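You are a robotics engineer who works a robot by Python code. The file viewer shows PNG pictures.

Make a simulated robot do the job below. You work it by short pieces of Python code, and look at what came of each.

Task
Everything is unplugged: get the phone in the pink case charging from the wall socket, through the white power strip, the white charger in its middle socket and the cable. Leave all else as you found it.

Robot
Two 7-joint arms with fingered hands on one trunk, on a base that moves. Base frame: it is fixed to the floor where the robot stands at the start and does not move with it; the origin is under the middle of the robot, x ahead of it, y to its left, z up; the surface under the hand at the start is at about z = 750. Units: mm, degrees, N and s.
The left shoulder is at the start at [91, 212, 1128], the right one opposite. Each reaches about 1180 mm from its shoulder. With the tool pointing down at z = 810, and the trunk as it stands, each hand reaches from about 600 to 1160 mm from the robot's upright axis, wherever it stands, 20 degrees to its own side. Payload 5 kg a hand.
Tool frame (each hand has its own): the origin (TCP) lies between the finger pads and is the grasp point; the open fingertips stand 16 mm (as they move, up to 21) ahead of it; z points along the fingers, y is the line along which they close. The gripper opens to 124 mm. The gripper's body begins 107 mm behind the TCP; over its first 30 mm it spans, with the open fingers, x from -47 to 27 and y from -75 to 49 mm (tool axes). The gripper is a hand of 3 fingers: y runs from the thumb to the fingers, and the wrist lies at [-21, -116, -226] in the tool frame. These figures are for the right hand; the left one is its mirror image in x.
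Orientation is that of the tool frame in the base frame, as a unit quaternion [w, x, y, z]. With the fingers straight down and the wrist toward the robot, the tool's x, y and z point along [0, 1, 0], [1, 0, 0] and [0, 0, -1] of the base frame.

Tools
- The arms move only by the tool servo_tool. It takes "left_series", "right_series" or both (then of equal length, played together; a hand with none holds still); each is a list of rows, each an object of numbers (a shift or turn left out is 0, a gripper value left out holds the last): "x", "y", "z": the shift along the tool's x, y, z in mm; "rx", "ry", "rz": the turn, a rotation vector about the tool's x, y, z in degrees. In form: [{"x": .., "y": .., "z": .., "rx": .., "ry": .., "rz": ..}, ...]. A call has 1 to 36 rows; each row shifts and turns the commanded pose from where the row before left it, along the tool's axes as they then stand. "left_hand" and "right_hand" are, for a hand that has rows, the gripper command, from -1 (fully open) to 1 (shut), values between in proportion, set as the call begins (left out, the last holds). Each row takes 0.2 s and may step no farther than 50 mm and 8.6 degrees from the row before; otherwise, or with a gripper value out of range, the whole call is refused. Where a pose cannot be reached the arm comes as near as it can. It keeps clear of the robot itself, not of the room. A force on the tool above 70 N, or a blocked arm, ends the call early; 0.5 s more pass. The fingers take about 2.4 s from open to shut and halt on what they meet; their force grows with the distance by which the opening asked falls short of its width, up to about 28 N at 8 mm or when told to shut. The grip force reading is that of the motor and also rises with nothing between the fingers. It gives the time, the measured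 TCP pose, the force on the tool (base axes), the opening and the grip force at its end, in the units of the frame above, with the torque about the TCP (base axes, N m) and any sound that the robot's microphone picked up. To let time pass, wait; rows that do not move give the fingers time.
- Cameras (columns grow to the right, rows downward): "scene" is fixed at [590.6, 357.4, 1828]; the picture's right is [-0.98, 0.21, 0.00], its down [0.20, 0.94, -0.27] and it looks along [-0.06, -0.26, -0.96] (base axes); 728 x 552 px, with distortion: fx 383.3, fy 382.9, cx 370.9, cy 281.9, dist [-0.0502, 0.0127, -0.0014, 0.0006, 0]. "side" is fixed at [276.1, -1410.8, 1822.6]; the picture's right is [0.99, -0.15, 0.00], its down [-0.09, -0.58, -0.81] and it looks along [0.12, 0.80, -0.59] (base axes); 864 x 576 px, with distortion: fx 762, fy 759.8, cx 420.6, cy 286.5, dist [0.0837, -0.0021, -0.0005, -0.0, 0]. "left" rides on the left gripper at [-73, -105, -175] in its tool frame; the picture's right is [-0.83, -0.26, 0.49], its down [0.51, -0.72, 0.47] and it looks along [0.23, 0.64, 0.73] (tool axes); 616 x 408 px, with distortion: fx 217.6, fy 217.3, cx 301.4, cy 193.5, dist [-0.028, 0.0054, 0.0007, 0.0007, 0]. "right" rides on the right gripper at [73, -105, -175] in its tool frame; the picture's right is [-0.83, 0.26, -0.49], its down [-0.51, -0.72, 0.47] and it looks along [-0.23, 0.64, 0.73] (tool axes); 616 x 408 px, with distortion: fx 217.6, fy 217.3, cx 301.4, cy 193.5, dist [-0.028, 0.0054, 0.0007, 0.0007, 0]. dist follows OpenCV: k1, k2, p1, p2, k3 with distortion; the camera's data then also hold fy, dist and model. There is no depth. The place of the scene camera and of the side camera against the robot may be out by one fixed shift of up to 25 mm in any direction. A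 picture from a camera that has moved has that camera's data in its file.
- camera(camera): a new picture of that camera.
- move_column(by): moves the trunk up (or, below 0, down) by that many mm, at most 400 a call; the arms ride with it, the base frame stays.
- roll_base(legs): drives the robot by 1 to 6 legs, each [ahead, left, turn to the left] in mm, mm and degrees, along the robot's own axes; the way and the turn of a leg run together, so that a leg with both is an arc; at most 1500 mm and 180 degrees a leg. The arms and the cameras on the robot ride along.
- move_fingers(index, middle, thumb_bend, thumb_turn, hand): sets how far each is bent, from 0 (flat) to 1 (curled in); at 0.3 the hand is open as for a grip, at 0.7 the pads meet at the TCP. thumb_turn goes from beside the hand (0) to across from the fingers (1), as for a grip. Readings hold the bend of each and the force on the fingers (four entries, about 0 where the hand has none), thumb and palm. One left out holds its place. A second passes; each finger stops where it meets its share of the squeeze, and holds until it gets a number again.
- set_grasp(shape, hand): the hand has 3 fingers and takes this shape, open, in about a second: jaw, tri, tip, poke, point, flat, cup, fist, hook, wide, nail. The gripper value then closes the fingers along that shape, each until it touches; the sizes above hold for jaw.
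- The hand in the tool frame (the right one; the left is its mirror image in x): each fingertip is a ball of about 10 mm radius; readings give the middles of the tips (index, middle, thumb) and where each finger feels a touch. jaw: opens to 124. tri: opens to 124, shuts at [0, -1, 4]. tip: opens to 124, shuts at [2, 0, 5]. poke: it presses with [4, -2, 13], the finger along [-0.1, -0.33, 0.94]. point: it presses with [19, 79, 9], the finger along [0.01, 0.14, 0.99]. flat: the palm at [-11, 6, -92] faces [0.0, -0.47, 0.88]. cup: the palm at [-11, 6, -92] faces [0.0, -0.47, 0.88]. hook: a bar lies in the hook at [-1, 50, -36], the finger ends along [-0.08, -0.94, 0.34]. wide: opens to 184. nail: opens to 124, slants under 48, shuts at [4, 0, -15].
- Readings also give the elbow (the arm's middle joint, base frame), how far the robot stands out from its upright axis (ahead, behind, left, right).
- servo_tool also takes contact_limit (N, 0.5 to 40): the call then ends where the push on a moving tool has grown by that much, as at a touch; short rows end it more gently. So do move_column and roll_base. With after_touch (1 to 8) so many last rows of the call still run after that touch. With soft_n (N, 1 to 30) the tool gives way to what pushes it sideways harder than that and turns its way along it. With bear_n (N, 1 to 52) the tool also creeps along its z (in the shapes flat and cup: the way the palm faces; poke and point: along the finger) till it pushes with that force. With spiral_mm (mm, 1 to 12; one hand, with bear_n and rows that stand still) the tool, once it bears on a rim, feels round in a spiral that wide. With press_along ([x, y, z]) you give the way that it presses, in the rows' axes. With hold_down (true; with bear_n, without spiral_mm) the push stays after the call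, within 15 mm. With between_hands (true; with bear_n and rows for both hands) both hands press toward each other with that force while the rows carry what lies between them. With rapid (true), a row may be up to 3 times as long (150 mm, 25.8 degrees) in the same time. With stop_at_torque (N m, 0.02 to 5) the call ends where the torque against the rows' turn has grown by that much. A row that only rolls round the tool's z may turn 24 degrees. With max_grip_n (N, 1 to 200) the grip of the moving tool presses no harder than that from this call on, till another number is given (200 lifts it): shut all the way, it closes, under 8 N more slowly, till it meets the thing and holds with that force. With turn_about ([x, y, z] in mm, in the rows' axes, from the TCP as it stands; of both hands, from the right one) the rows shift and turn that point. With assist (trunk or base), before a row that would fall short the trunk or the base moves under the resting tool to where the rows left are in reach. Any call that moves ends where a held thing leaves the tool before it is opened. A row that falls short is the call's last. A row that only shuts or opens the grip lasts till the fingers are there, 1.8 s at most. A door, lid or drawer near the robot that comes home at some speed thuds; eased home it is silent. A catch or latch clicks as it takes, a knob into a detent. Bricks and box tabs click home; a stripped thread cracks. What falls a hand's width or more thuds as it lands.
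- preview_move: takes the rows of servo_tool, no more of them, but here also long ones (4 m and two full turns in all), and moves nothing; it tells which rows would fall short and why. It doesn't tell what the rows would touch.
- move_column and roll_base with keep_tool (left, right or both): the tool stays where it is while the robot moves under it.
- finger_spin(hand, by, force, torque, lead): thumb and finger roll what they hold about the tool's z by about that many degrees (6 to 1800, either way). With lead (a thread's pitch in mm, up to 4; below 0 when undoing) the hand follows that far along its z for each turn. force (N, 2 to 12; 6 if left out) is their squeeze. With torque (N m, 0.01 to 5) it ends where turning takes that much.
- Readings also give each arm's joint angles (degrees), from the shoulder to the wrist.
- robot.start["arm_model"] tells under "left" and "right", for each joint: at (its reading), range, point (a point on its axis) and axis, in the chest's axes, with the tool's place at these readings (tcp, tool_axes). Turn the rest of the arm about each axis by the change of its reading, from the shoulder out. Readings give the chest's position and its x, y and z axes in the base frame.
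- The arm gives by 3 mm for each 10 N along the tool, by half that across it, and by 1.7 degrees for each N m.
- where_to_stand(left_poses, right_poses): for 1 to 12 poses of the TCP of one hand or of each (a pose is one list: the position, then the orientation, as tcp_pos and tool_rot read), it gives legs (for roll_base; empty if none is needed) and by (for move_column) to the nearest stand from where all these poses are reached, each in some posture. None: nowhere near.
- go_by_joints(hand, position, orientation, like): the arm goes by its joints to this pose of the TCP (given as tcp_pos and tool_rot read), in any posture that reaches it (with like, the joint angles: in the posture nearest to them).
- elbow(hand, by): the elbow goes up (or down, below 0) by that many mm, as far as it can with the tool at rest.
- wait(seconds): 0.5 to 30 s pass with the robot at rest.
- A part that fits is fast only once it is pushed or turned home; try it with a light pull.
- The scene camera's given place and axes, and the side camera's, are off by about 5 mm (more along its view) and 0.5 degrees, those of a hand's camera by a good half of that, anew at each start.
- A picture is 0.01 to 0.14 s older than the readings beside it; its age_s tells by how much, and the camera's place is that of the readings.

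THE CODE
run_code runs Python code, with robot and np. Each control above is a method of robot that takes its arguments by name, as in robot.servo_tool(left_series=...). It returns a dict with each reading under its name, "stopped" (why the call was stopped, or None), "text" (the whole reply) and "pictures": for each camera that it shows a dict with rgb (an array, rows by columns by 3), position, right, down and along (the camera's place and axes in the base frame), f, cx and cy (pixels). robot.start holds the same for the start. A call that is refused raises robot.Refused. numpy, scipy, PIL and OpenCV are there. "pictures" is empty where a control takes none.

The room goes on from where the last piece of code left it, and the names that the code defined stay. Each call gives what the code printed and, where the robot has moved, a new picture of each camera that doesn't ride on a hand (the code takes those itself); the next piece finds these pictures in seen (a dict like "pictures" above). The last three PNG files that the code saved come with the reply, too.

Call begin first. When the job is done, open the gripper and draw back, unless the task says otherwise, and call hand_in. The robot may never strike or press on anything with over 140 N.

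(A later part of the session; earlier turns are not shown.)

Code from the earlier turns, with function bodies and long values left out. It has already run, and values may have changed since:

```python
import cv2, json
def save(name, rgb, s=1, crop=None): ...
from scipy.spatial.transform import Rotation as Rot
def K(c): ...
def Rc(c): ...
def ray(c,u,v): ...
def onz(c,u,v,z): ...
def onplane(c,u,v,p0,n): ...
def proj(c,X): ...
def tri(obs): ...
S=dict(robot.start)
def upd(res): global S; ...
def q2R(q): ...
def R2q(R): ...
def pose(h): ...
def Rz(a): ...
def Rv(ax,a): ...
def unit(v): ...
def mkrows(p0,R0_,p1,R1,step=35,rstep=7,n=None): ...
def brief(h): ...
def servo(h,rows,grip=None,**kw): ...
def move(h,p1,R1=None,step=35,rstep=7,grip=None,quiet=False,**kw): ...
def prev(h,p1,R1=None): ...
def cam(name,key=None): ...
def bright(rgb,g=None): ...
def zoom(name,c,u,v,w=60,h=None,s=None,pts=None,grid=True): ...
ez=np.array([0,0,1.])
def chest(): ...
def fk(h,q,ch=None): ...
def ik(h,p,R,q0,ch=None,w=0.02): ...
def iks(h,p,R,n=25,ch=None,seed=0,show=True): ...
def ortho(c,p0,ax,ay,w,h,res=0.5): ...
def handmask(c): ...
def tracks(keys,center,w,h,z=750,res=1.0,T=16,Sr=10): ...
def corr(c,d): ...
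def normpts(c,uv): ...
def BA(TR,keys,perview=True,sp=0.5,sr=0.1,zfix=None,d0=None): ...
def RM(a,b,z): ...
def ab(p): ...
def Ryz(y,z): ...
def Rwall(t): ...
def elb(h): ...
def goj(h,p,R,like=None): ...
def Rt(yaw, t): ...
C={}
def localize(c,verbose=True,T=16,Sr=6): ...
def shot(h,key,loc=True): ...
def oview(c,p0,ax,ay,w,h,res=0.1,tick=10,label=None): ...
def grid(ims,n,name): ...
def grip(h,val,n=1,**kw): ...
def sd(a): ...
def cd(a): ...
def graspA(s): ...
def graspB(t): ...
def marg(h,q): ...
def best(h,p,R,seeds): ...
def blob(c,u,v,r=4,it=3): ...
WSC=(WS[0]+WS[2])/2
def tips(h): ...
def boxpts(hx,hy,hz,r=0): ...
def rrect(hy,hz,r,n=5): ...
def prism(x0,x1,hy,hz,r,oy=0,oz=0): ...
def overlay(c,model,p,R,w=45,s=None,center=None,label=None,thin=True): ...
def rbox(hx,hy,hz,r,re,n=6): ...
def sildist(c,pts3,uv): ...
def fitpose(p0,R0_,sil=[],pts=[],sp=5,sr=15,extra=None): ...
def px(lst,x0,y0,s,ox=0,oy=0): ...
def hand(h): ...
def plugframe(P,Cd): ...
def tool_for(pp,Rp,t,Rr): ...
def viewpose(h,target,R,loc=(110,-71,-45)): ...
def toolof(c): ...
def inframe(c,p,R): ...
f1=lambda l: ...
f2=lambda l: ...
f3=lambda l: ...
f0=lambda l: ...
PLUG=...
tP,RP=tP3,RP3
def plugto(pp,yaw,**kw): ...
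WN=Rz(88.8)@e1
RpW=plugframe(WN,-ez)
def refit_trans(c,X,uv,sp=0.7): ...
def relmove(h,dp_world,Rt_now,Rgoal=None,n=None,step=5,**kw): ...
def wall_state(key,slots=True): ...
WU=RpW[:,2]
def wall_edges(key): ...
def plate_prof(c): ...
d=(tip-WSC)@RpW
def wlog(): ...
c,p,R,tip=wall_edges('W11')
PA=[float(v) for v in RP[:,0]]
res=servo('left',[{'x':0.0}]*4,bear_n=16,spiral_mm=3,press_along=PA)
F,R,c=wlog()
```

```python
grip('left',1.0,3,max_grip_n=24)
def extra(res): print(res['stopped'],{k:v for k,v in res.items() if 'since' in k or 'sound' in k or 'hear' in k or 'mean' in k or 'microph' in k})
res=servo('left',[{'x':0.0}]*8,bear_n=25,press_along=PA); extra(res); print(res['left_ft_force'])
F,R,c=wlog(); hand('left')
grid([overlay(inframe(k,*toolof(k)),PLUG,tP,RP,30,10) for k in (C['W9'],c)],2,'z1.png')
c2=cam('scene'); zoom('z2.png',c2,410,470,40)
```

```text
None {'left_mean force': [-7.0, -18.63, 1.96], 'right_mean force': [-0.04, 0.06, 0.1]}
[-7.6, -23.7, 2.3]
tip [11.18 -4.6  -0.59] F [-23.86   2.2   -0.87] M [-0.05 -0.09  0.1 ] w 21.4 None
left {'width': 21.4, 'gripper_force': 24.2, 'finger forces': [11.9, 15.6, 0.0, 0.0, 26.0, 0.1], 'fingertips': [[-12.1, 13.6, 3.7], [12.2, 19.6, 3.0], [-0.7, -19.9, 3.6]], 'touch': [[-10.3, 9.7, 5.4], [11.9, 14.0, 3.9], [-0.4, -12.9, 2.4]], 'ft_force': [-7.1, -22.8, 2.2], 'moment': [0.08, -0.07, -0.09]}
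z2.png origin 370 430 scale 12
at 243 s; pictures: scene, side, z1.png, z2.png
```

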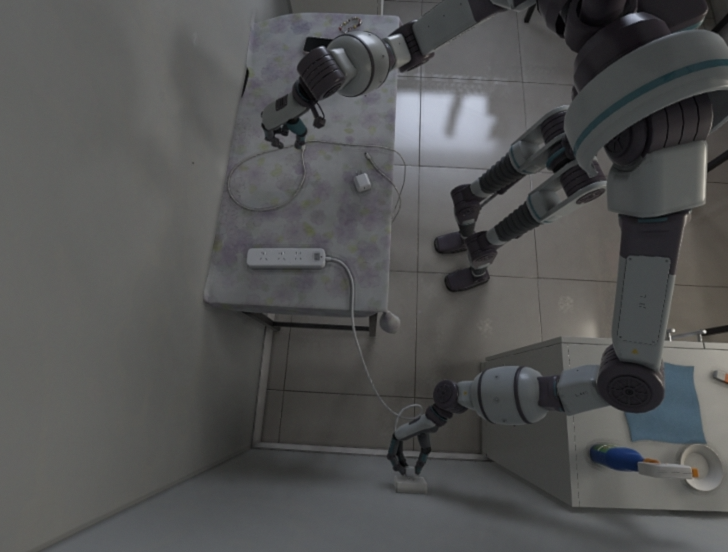

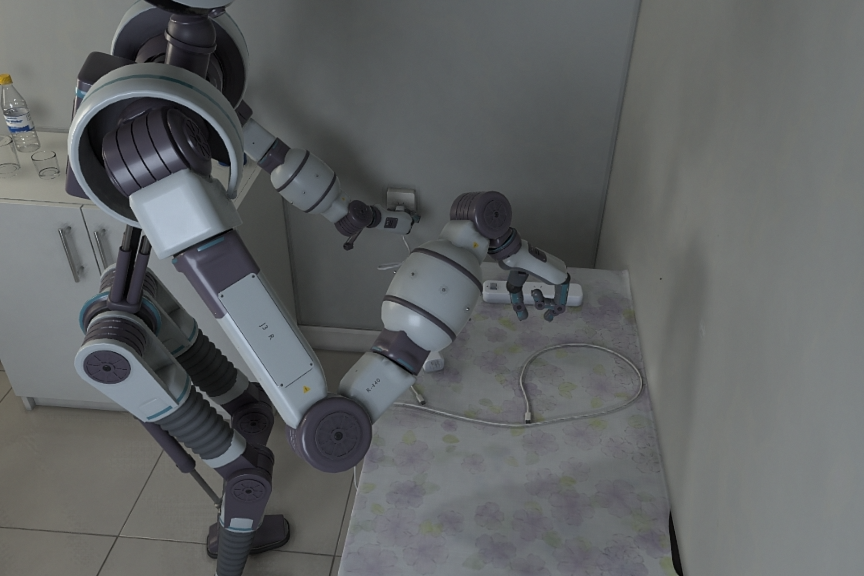

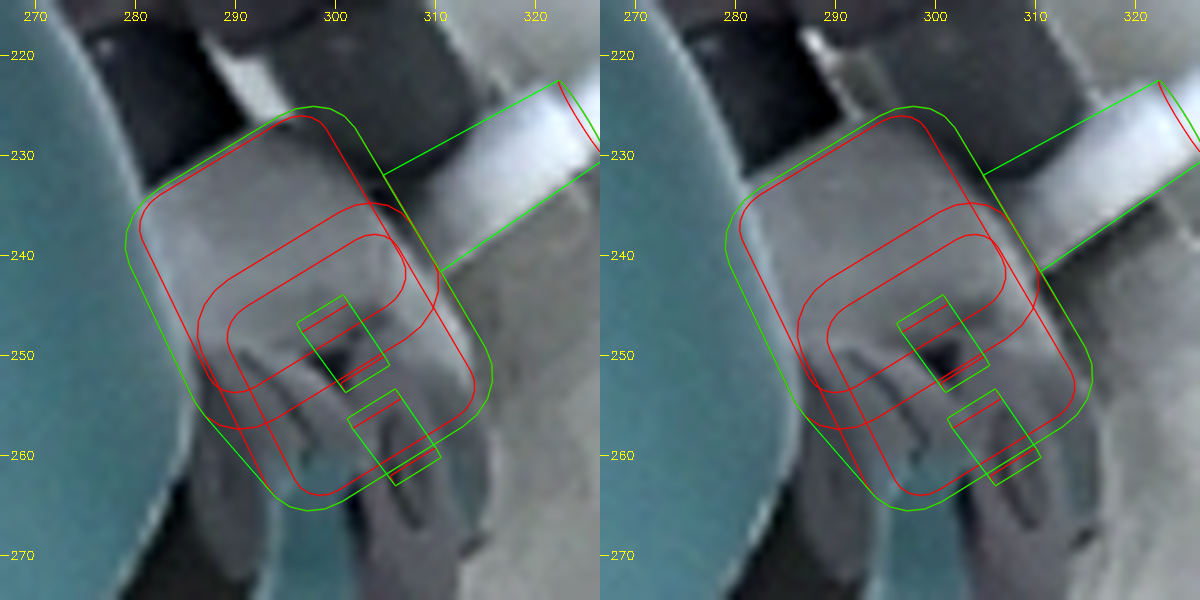

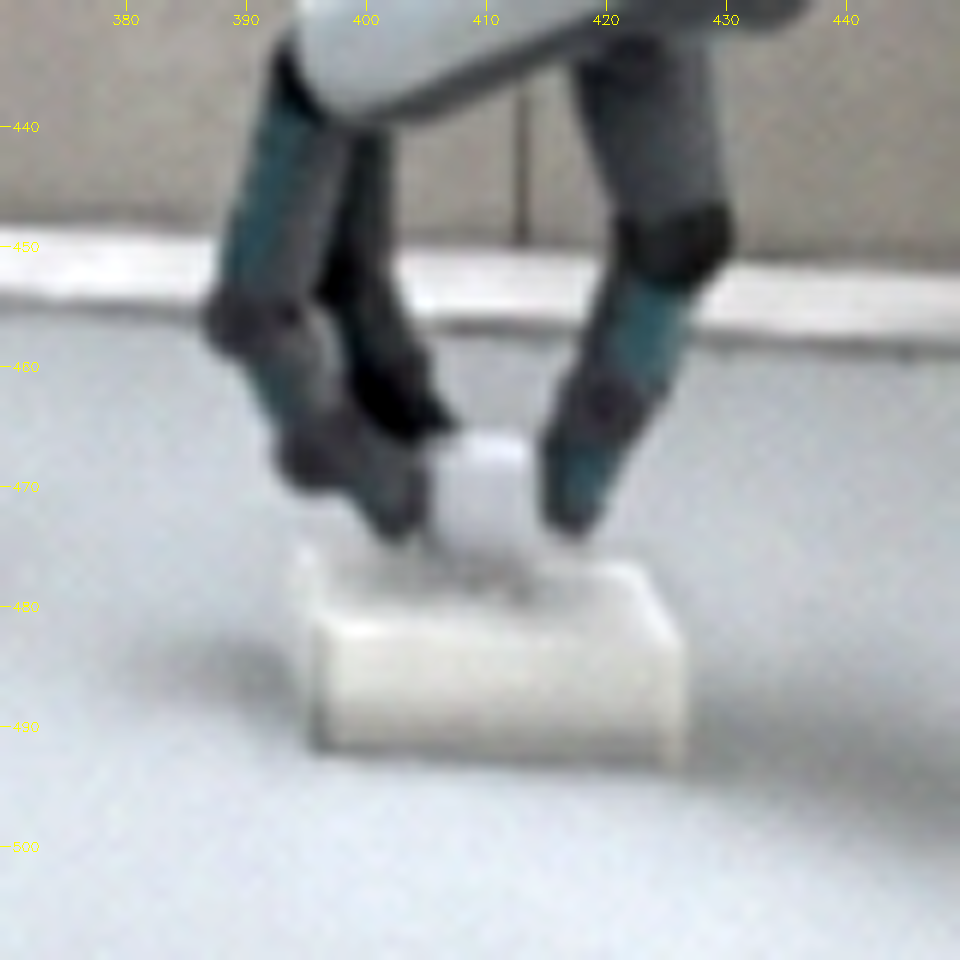

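```python
c=shot('left','W12',False); p,R=toolof(c); print('ang',np.degrees(Rot.from_matrix(RpW.T@R@RP).as_rotvec()),'body',(p+R@tP-WSC)@RpW)
relmove('left',RpW@[-6,1,0],R); F,R,c=wlog()
grip('left',0.3,3); hand('left')
p,R=pose('left'); move('left',p-35*WN+[0,0,25],R,step=10,contact_limit=4)
c=shot('left','W13',False); c['position']=c['position']+[-0.6,0.4,-0.5]
grid([overlay(c,PLUG,WSC-WN*(29-dd),RpW,35,9) for dd in (12,16)],2,'z1.png')
c2=cam('scene'); zoom('z2.png',c2,410,470,40)
```

```text
ang [ 0.81  0.91 -0.63] body [-18.04  -3.78   0.56]
tip [13.53 -2.82 -1.31] F [-16.13   0.4   -1.01] M [-0.02 -0.05  0.05] w 20.8 None
left {'width': 41.8, 'gripper_force': 0.0, 'finger forces': [0.0, 0.1, 0.1, 0.0, 0.0, 0.1], 'fingertips': [[-13.1, 30.8, 5.5], [11.6, 31.0, 4.8], [0.1, -33.3, 3.7]], 'touch': [[-10.6, 9.8, 5.4], [10.6, 14.2, 3.8], [-0.3, -13.2, 3.0]], 'ft_force': [-0.1, 1.2, -0.3], 'moment': [0.02, 0.0, -0.03]}
left t 248.8 p [509.8 578.  641.6] y [ 0.94 -0.28 -0.21] z [ 0.22  0.94 -0.24] F [0.6, 0.5, 0.0] w 41.8 g 0.0 J [12.5, 59.5, -36.8, 84.4, -44.2, -51.9, 36.8] el [46.3, 462.4, 1049.9] stop None
   err [ 2.18  8.38 -0.2 ] 0.36
z2.png origin 370 430 scale 12
at 249 s; pictures: scene, side, z1.png, z2.png
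```

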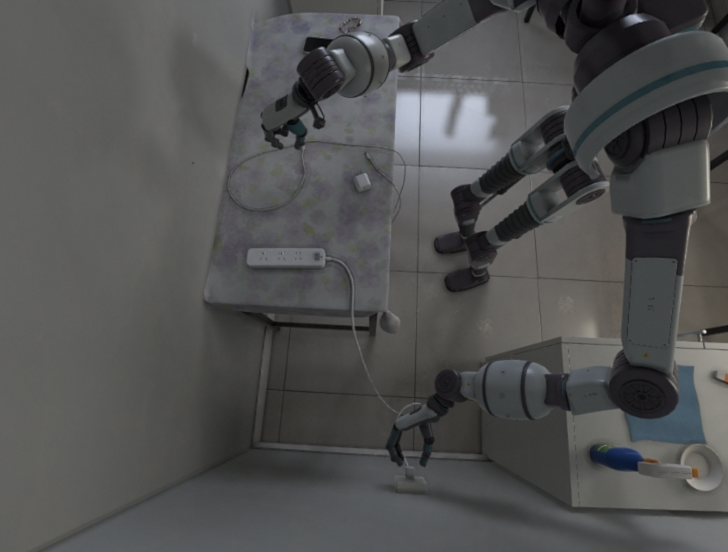

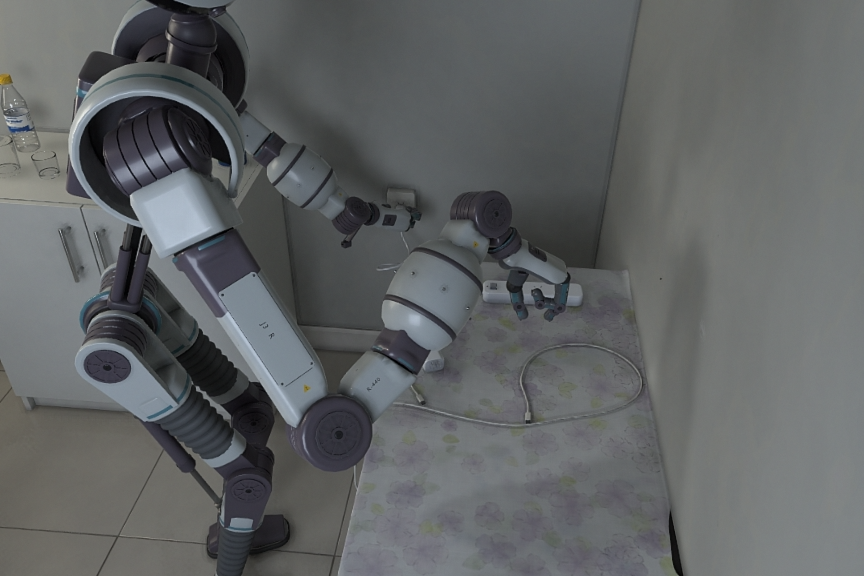

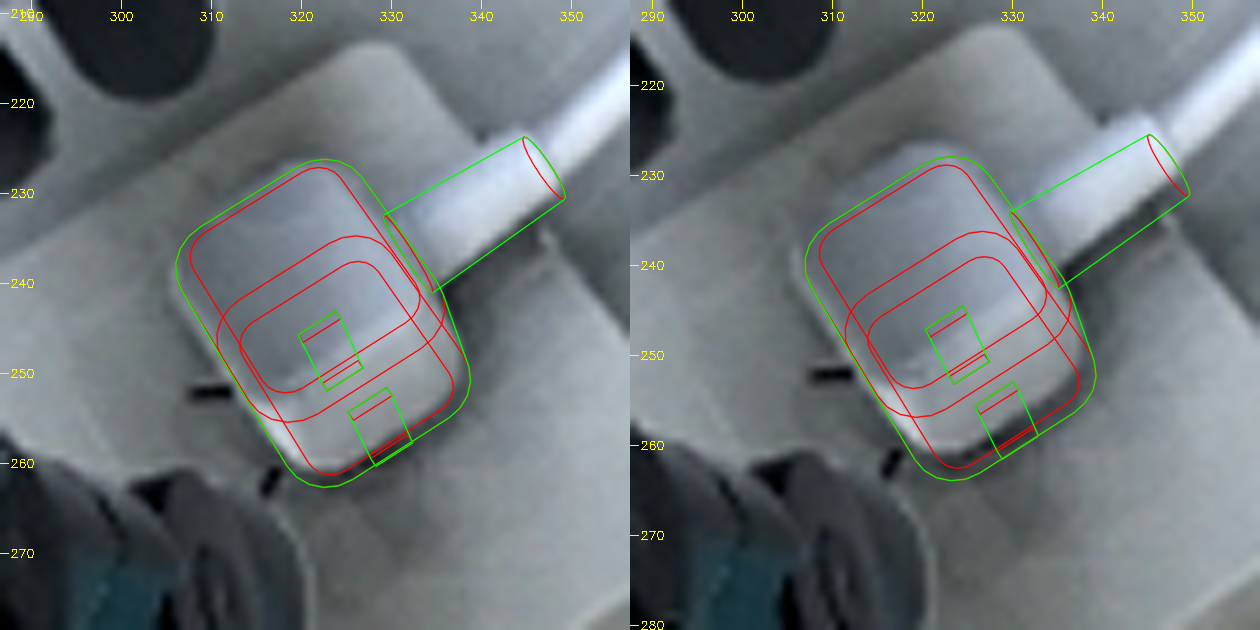

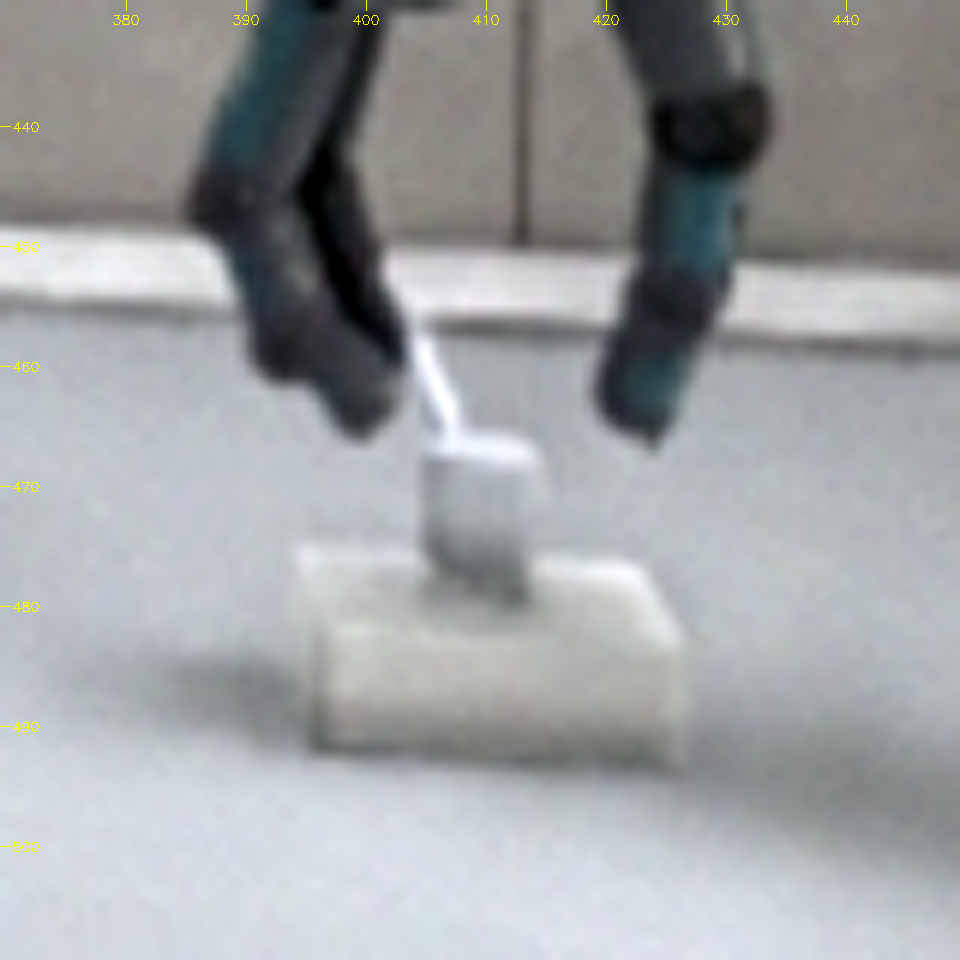

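```python
def move2(h,p1,R1=None,**kw):
    move(h,p1,R1,quiet=True,**kw); p,R=pose(h)
    if np.linalg.norm(p-p1)>1.5 and not S['stopped']: move(h,p1,R1,quiet=True,**kw)
    p,R=pose(h); brief(h); print('   err',p-p1)
p,R=pose('left'); move('left',p-25*WN,R,quiet=True)
upd(robot.set_grasp(shape='poke',hand='left')); print(S['left_fingertips'])
Rk=Rz(-6)@Rz(-1.2)@Rwall(10)
back=WSC-WN*(42-12.5)
ballc=np.array(S['left_fingertips'][0])
move2('left',back-WN*(10+15)-Rk@ballc,Rk,step=10,rstep=3); elb('left')
c=shot('left','W14',False); u,v=proj(c,back); zoom('z1.png',c,u,v,45,pts=proj(c,[back,tips('left')[0]]))
print((tips('left')-back)@RpW)
```

```text
[[-3.7, 11.5, 7.0], [13.3, -4.5, -52.1], [-51.9, 45.0, -37.5]]
left t 252.7 p [498.7 575.4 624.9] y [ 0.93 -0.36 -0.  ] z [ 0.36  0.92 -0.18] F [0.4, -0.5, -0.2] w 0.2 g 0.0 J [9.8, 56.0, -37.0, 77.2, -68.2, -54.0, 60.8] el [28.8, 446.1, 1024.9] stop None
   err [ 0.89 -0.16  0.54]
   elbow room [ -79.98  439.82 1024.9 ]
z1.png origin 265 198 scale 11
[[-24.88   0.68   1.7 ]
 [-83.5   28.65 -20.49]
 [-78.43 -38.17  28.71]]
at 253 s; pictures: scene, side, z1.png
```

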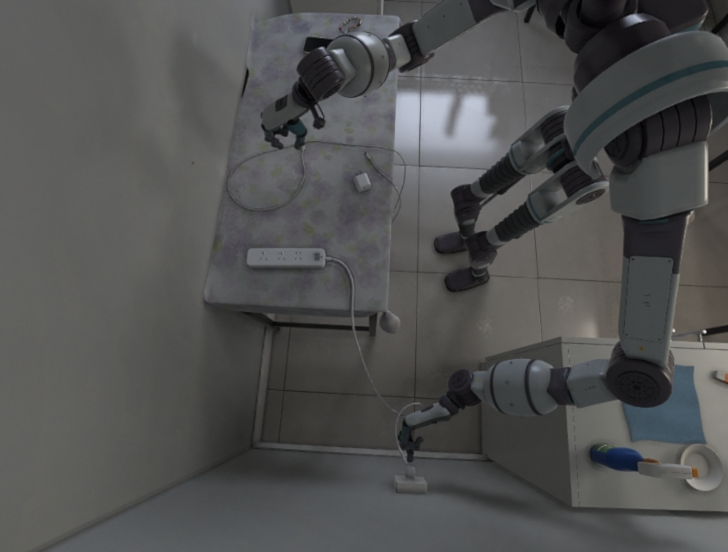

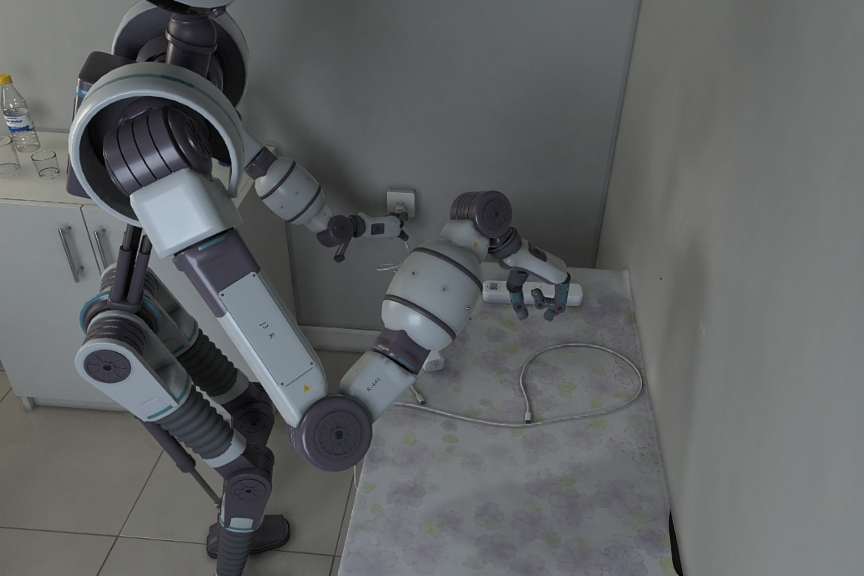

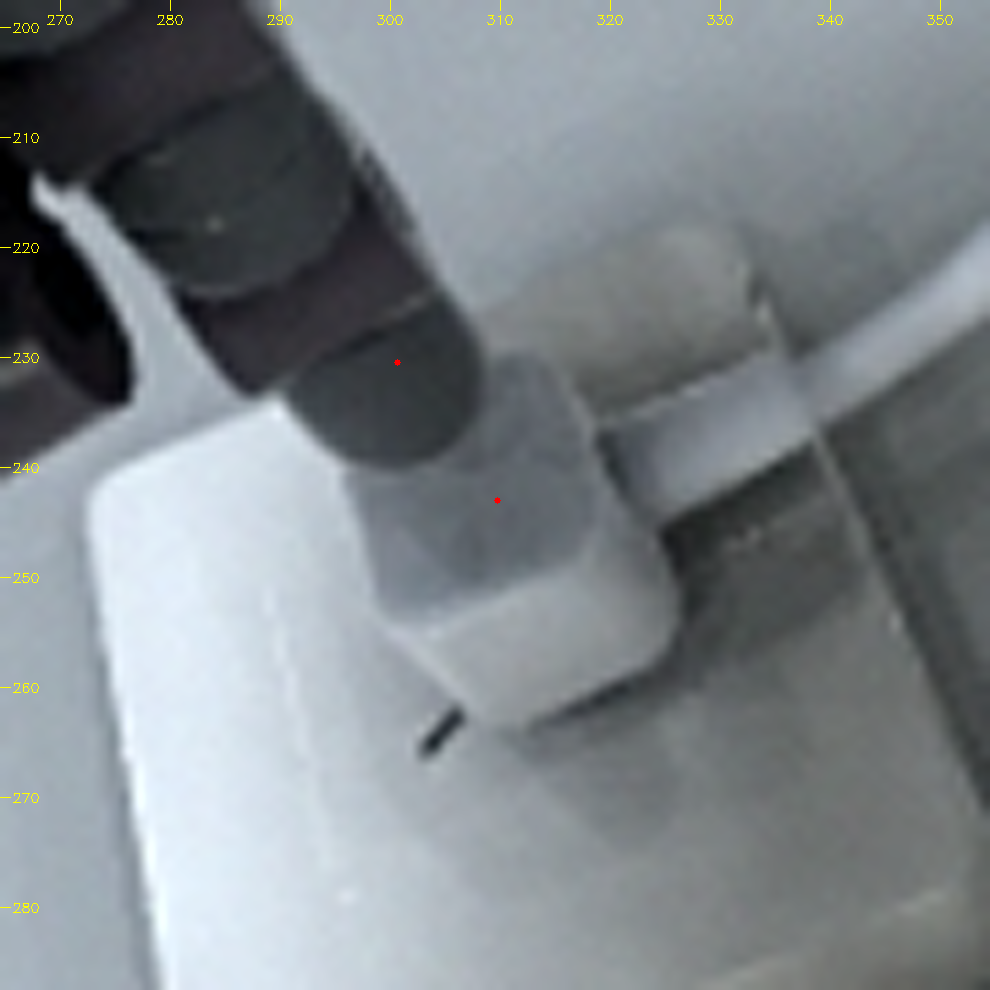

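```python
upd(robot.elbow(hand='left',by=50)); elb('left')
p,R=pose('left'); print((tips('left')[0]-back)@RpW)
def plog(h,Rf,ref,i=0):
    upd(robot.wait(seconds=0.5)); F=np.array(S[h+'_ft_force'])@Rf
    print('ball',(tips(h)[i]-ref)@Rf,'tcp',(pose(h)[0]-ref)@Rf,'F',F,S['stopped']); return F
relmove('left',WN*22,R,step=4,contact_limit=4); print(S['stopped']); F=plog('left',RpW,back)
for i in range(10):
    res=relmove('left',WN*2,R); 
    if 'sound' in res['text'] or 'click' in res['text']: print([l for l in res['text'].split('\n') if 'sound' in l or 'click' in l])
    F=plog('left',RpW,back)
    if F[0]<-34: break
c=shot('left','W15',False); u,v=proj(c,back); zoom('z1.png',c,u,v,45,pts=proj(c,[back,tips('left')[0]]))
```

```text
elbow room [ -10.12  487.02 1072.7 ]
[-25.49   1.93  -1.49]
stopped in row 6 (left hand): the force on the tool changed by as much as was asked; the commanded pose now lies on the row's line, as far along as the tool got
ball [-12.32  -0.13  -0.86] tcp [-16.1    3.6  -11.01] F [-1.56  0.8  -1.55] None
ball [-11.97   0.14  -4.21] tcp [-16.75   4.1  -11.87] F [-3.01 -0.2  -0.01] None
ball [-12.26  -0.78 -11.45] tcp [-14.4    4.5  -11.99] F [-5.04  0.9   1.27] None
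ball [-14.28   0.61 -12.09] tcp [-15.04   5.9  -10.16] F [-7.15  0.2   2.67] None
ball [-13.52   0.15 -13.55] tcp [-14.71   6.1  -10.45] F [-9.81  1.6   2.04] None
ball [-12.39  -1.21 -14.18] tcp [-13.42   3.8  -10.29] F [-13.47   2.     3.04] None
ball [-12.74  -2.18 -14.6 ] tcp [-13.11   4.    -9.13] F [-16.56   1.2    3.88] None
ball [-12.37  -1.38 -13.67] tcp [-12.75   4.8   -8.19] F [-18.96   2.9    4.22] None
ball [-11.39  -1.63 -14.2 ] tcp [-12.65   4.5   -8.22] F [-23.26   3.9    4.77] None
ball [-11.33  -2.43 -14.01] tcp [-12.6    3.7   -8.02] F [-26.35   4.     6.75] None
ball [-13.27  -2.19 -13.12] tcp [-12.74   3.3   -6.64] F [-29.29   4.9    6.61] None
z1.png origin 259 193 scale 11
at 269 s; pictures: scene, side, z1.png
```

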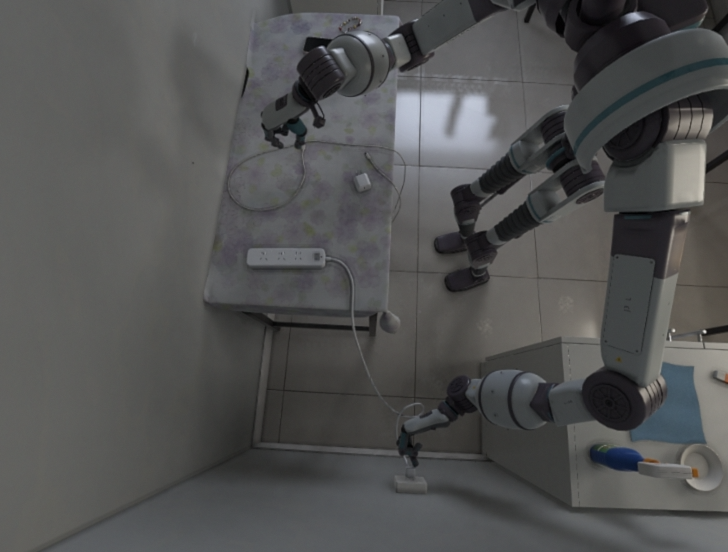

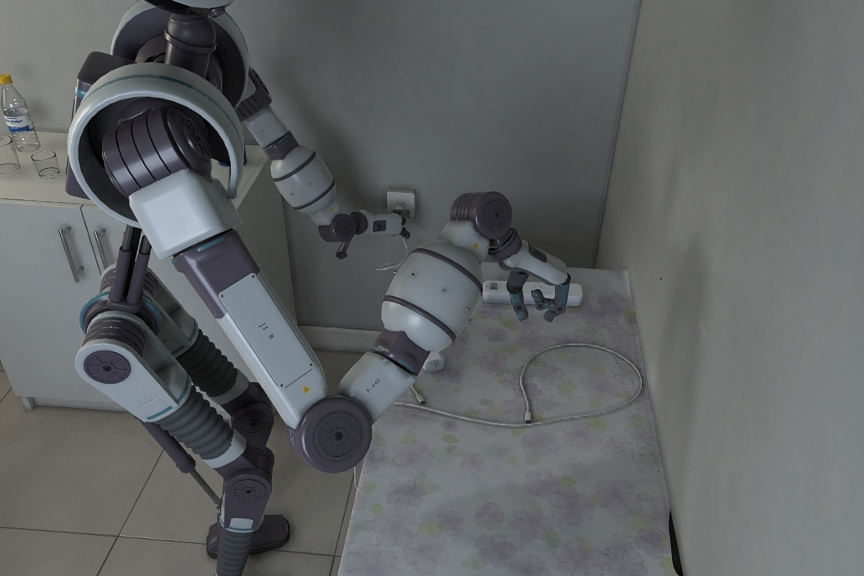

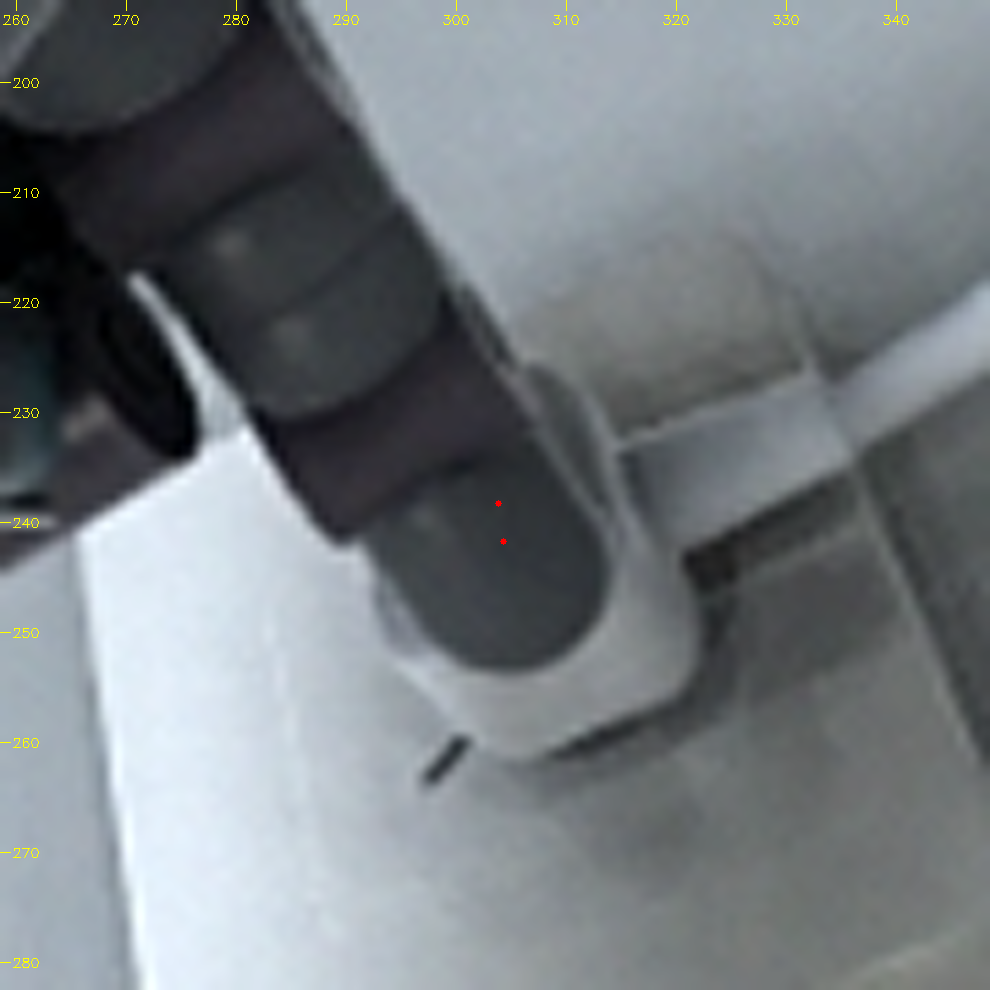

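```python
p,R=pose('left'); move2('left',p-45*WN,R,step=10)
upd(robot.set_grasp(shape='jaw',hand='left')); grip('left',0.8)
move2('left',RM(375,690,700),Rwall(60),step=15,rstep=5); elb('left')
c1=shot('left','W16',False)
move2('left',RM(345,700,690),Rz(-20)@Rwall(50),step=15,rstep=5); elb('left')
c2=shot('left','W17',False)
grid([overlay(c,PLUG,WSC-WN*(29-12),RpW,35,9) for c in (c1,c2)]+[overlay(c,[],WSC-WN*(29-12),RpW,35,9) for c in (c1,c2)],2,'z1.png')
```

```text
left t 271.2 p [496.6 547.3 622.4] y [ 0.93 -0.37  0.  ] z [ 0.36  0.91 -0.18] F [0.1, 0.8, 0.4] w 0.2 g 0.0 J [29.6, 62.9, -71.7, 80.0, -55.3, -67.7, 66.0] el [104.4, 472.0, 1070.0] stop None
   err [ 0.8  -0.07 -0.4 ]
left t 276.8 p [530.  578.1 699.8] y [ 0.97 -0.24  0.  ] z [ 0.12  0.48 -0.87] F [-0.3, -0.1, 0.1] w 0.0 g 0.1 J [39.5, 83.0, -67.1, 90.8, -7.8, -21.5, 65.5] el [93.4, 535.6, 1232.7] stop None
   err [-0.79 -0.68 -0.2 ]
   elbow room [ -38.95  542.29 1232.7 ]
left t 278.8 p [503.3 595.5 689.7] y [ 0.83 -0.56 -0.  ] z [ 0.36  0.54 -0.76] F [-0.6, -0.1, -0.1] w 0.0 g 0.0 J [24.3, 84.2, -58.1, 87.4, -67.1, -17.3, 103.9] el [76.3, 533.7, 1235.3] stop None
   err [-0.8  -0.24 -0.3 ]
   elbow room [ -55.08  536.31 1235.3 ]
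at 279 s; pictures: scene, side, z1.png
```

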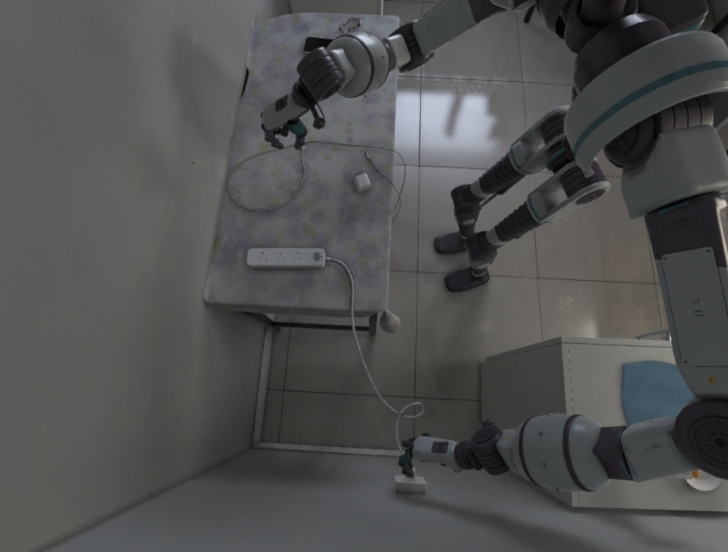

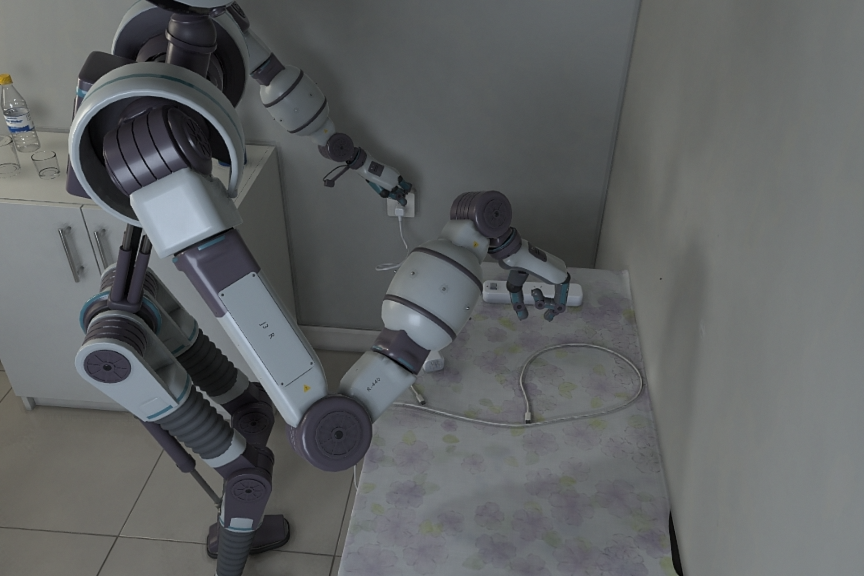

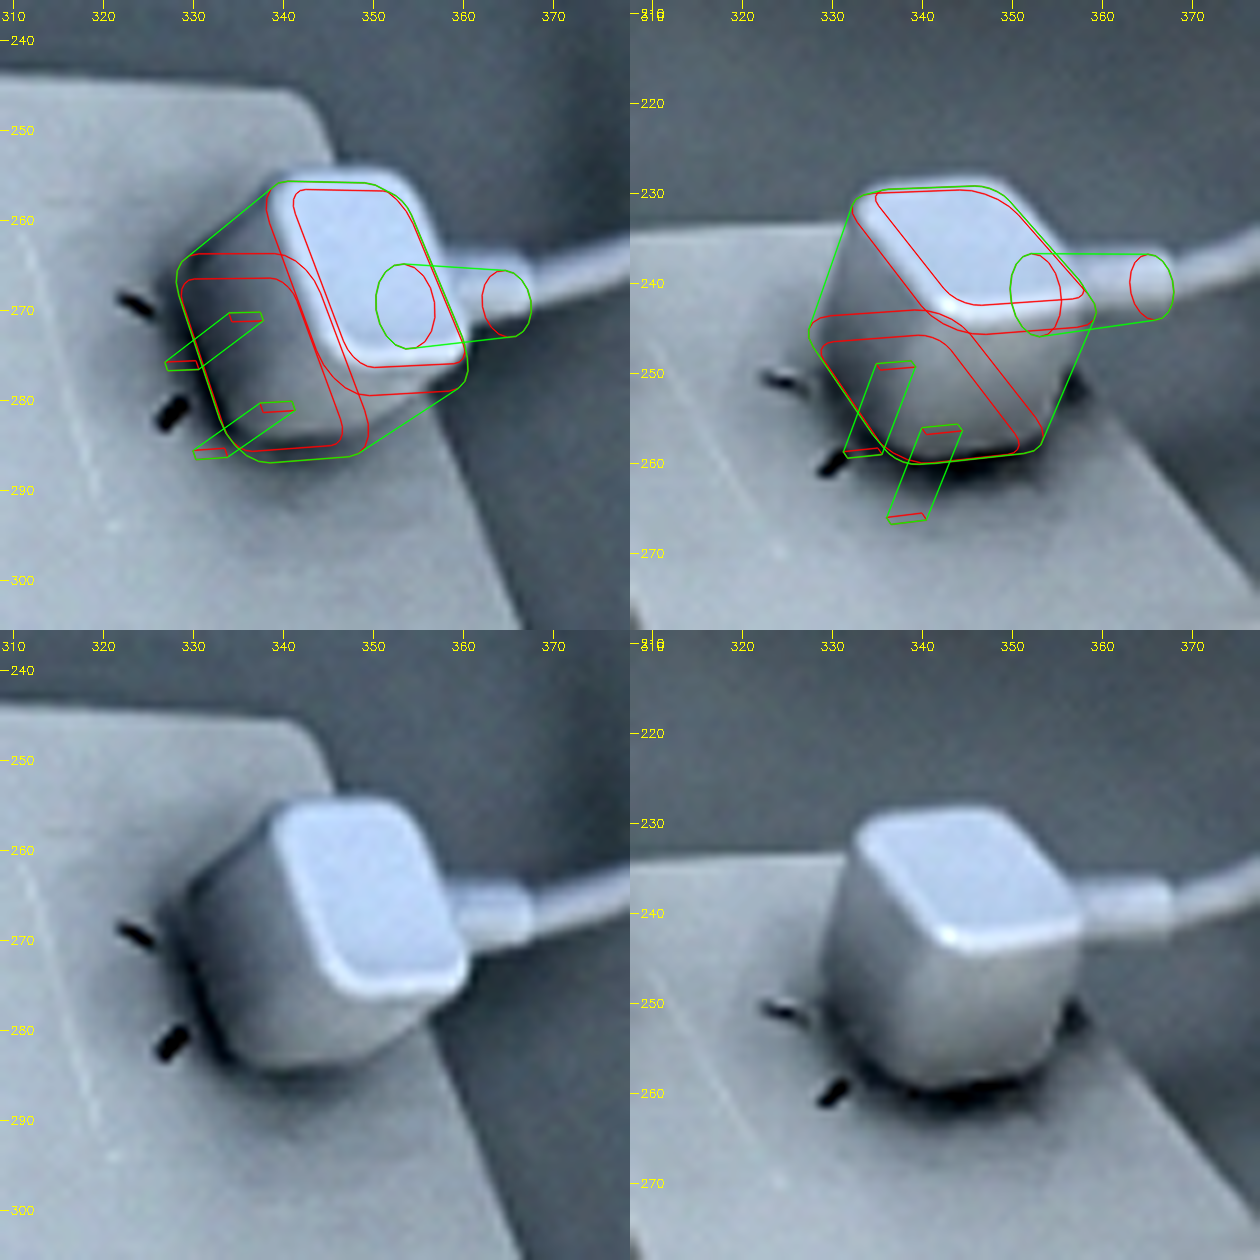

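```python
print(S['left_fingertips'],S['left_bend'],S['left_shape'])
Rk=Rz(-1.2)@Rwall(12)
move2('left',WSC-WN*90+[0,0,10]-25*WU,Rk,step=15,rstep=5); elb('left')
upd(robot.set_grasp(shape='fist',hand='left')); print(S['left_fingertips'],S['left_bend'])
c=shot('left','W18',False); save('l.png',c['rgb'],2)
c2=cam('scene'); zoom('z2.png',c2,410,450,50)
```

```text
[[-3.6, 21.5, 5.4], [15.7, 14.5, 5.4], [-31.9, 57.0, -44.2]] [0.61, 0.66, 0.89, 0.0] jaw
left t 284.4 p [477.1 550.9 629.5] y [ 0.96 -0.26  0.  ] z [ 0.26  0.94 -0.2 ] F [0.3, -0.1, 0.9] w 0.0 g 0.1 J [24.7, 62.5, -64.2, 82.8, -50.4, -69.7, 61.5] el [90.3, 471.8, 1064.6] stop None
   err [-0.26  1.37 -0.  ]
   elbow room [ -26.52  479.63 1064.6 ]
[[-8.7, -6.4, -66.5], [13.5, -9.3, -63.8], [-25.8, 24.2, -22.8]] [0.99, 0.97, 0.87, 0.69]
z2.png origin 360 400 scale 10
at 286 s; pictures: scene, side, l.png, z2.png
```

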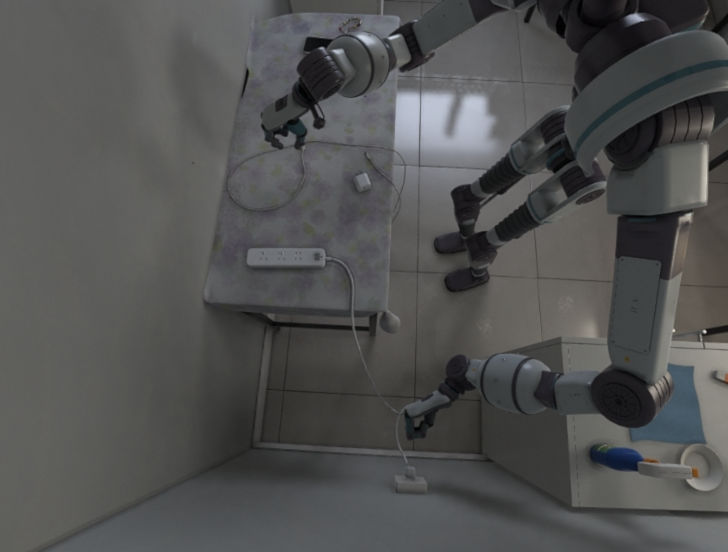

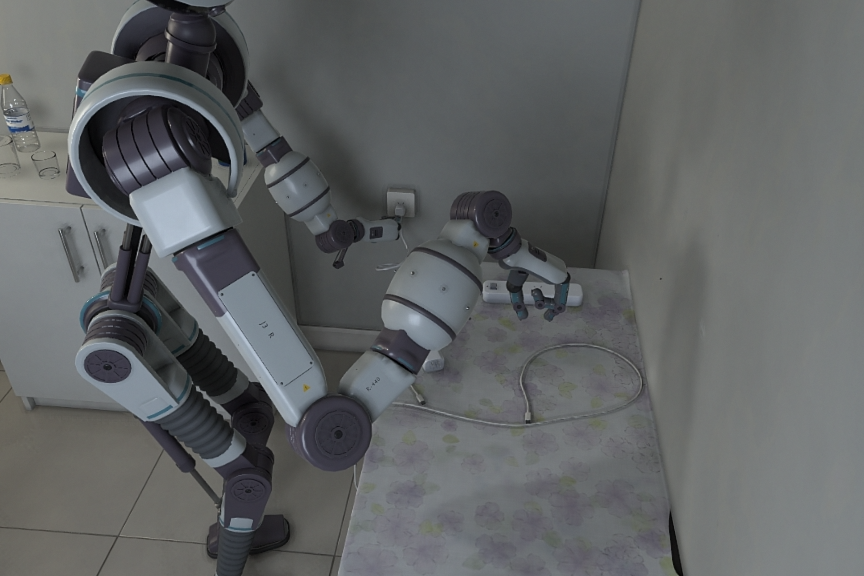

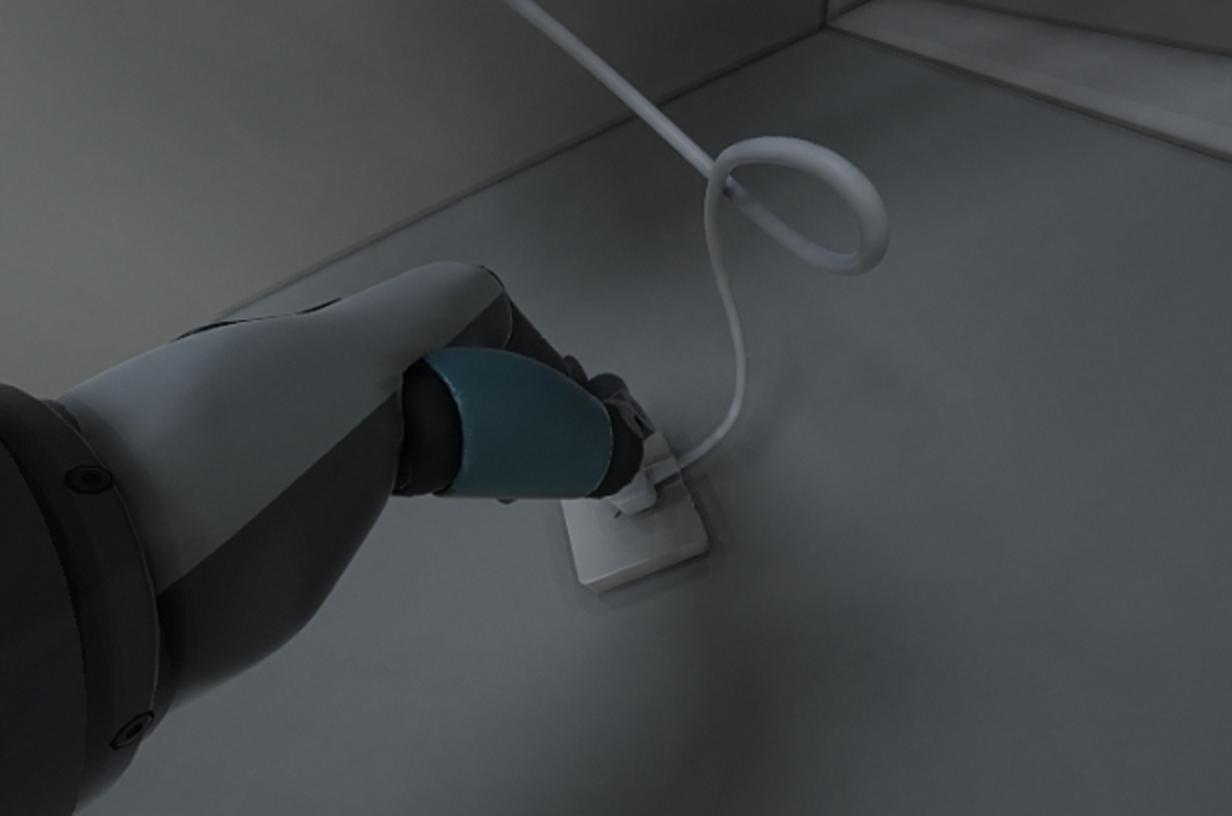

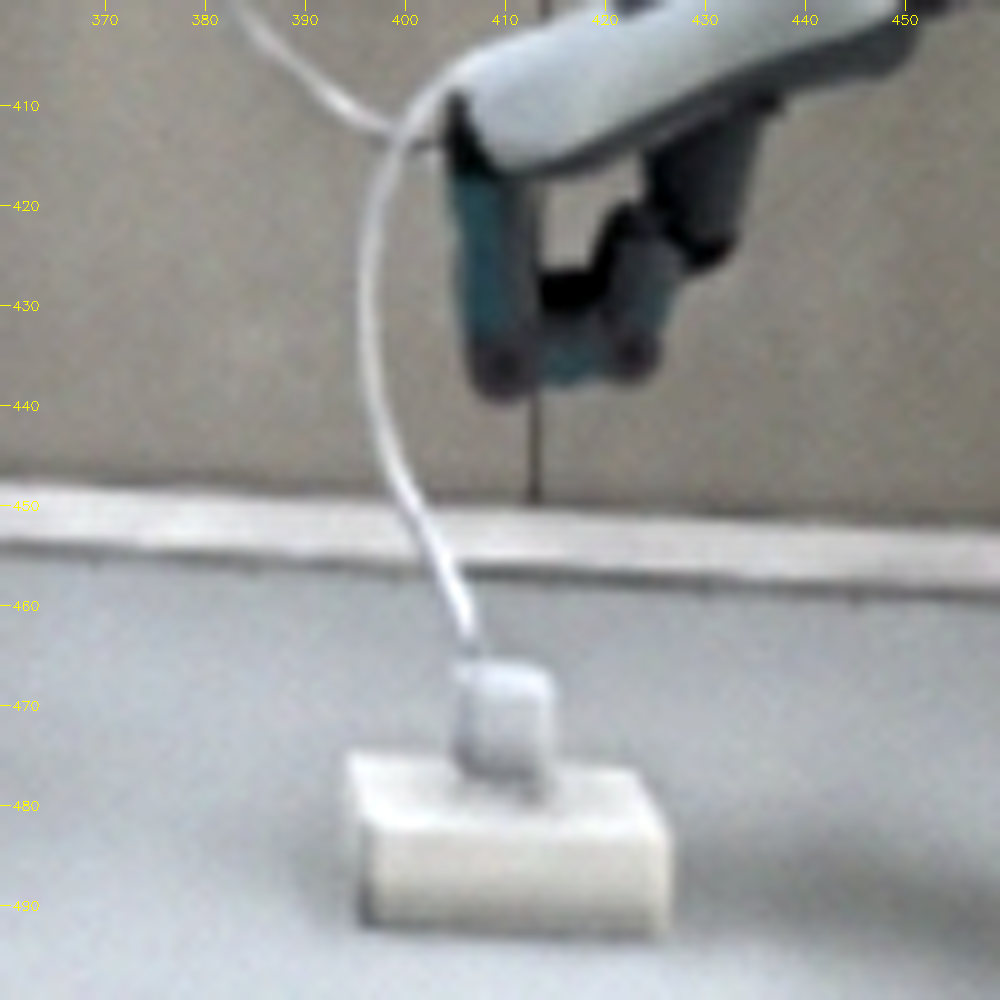

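```python
p,R=pose('left')
def ont(u,v): return R.T@(onplane(c2,u,v,p+R@[13.5,0,0],R[:,0])-p)
off=np.array(S['left_fingertips'][1])-ont(422.3,422.8); print(off,ont(409.8,436)+off,ont(422.8,435)+off)
kn=(ont(409.8,436)+ont(422.8,435))/2+off; kn[1]+=5; print(kn)
back=WSC-WN*(42-11)
move2('left',back-WN*(12+12)-Rk@kn,Rk,step=10,contact_limit=4)
c2=cam('scene'); zoom('z2.png',c2,410,460,40)
p,R=pose('left')
relmove('left',WN*22,R,step=3,contact_limit=4); print(S['stopped'])
def klog():
    upd(robot.wait(seconds=0.5)); F=np.array(S['left_ft_force'])@RpW; p,R=pose('left')
    print('kn',(p+R@kn-back)@RpW,'F',F,'M',np.array(S['left_moment'])@RpW,S['left_bend']); return F
klog()
c2=cam('scene'); zoom('z3.png',c2,410,460,40)
```

```text
[  0.   -15.83   2.56] [ 13.5   25.07 -23.94] [ 13.5  -12.43 -28.72]
[ 13.5   11.32 -26.33]
left t 289.9 p [506.1 601.9 600.6] y [ 0.96 -0.26 -0.01] z [ 0.26  0.94 -0.2 ] F [-0.1, 0.2, -0.2] w 0.0 g 0.0 J [28.7, 59.3, -65.1, 70.9, -52.6, -62.4, 66.5] el [103.8, 456.5, 1045.4] stop None
   err [ 0.35  0.04 -0.22]
z2.png origin 370 420 scale 12
None
kn [-1.45 -0.05  0.51] F [-0.32  0.3  -0.02] M [0.   0.   0.01] [0.99, 1.0, 0.84, 0.83]
z3.png origin 370 420 scale 12
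at 292 s; pictures: scene, side, z2.png, z3.png
```

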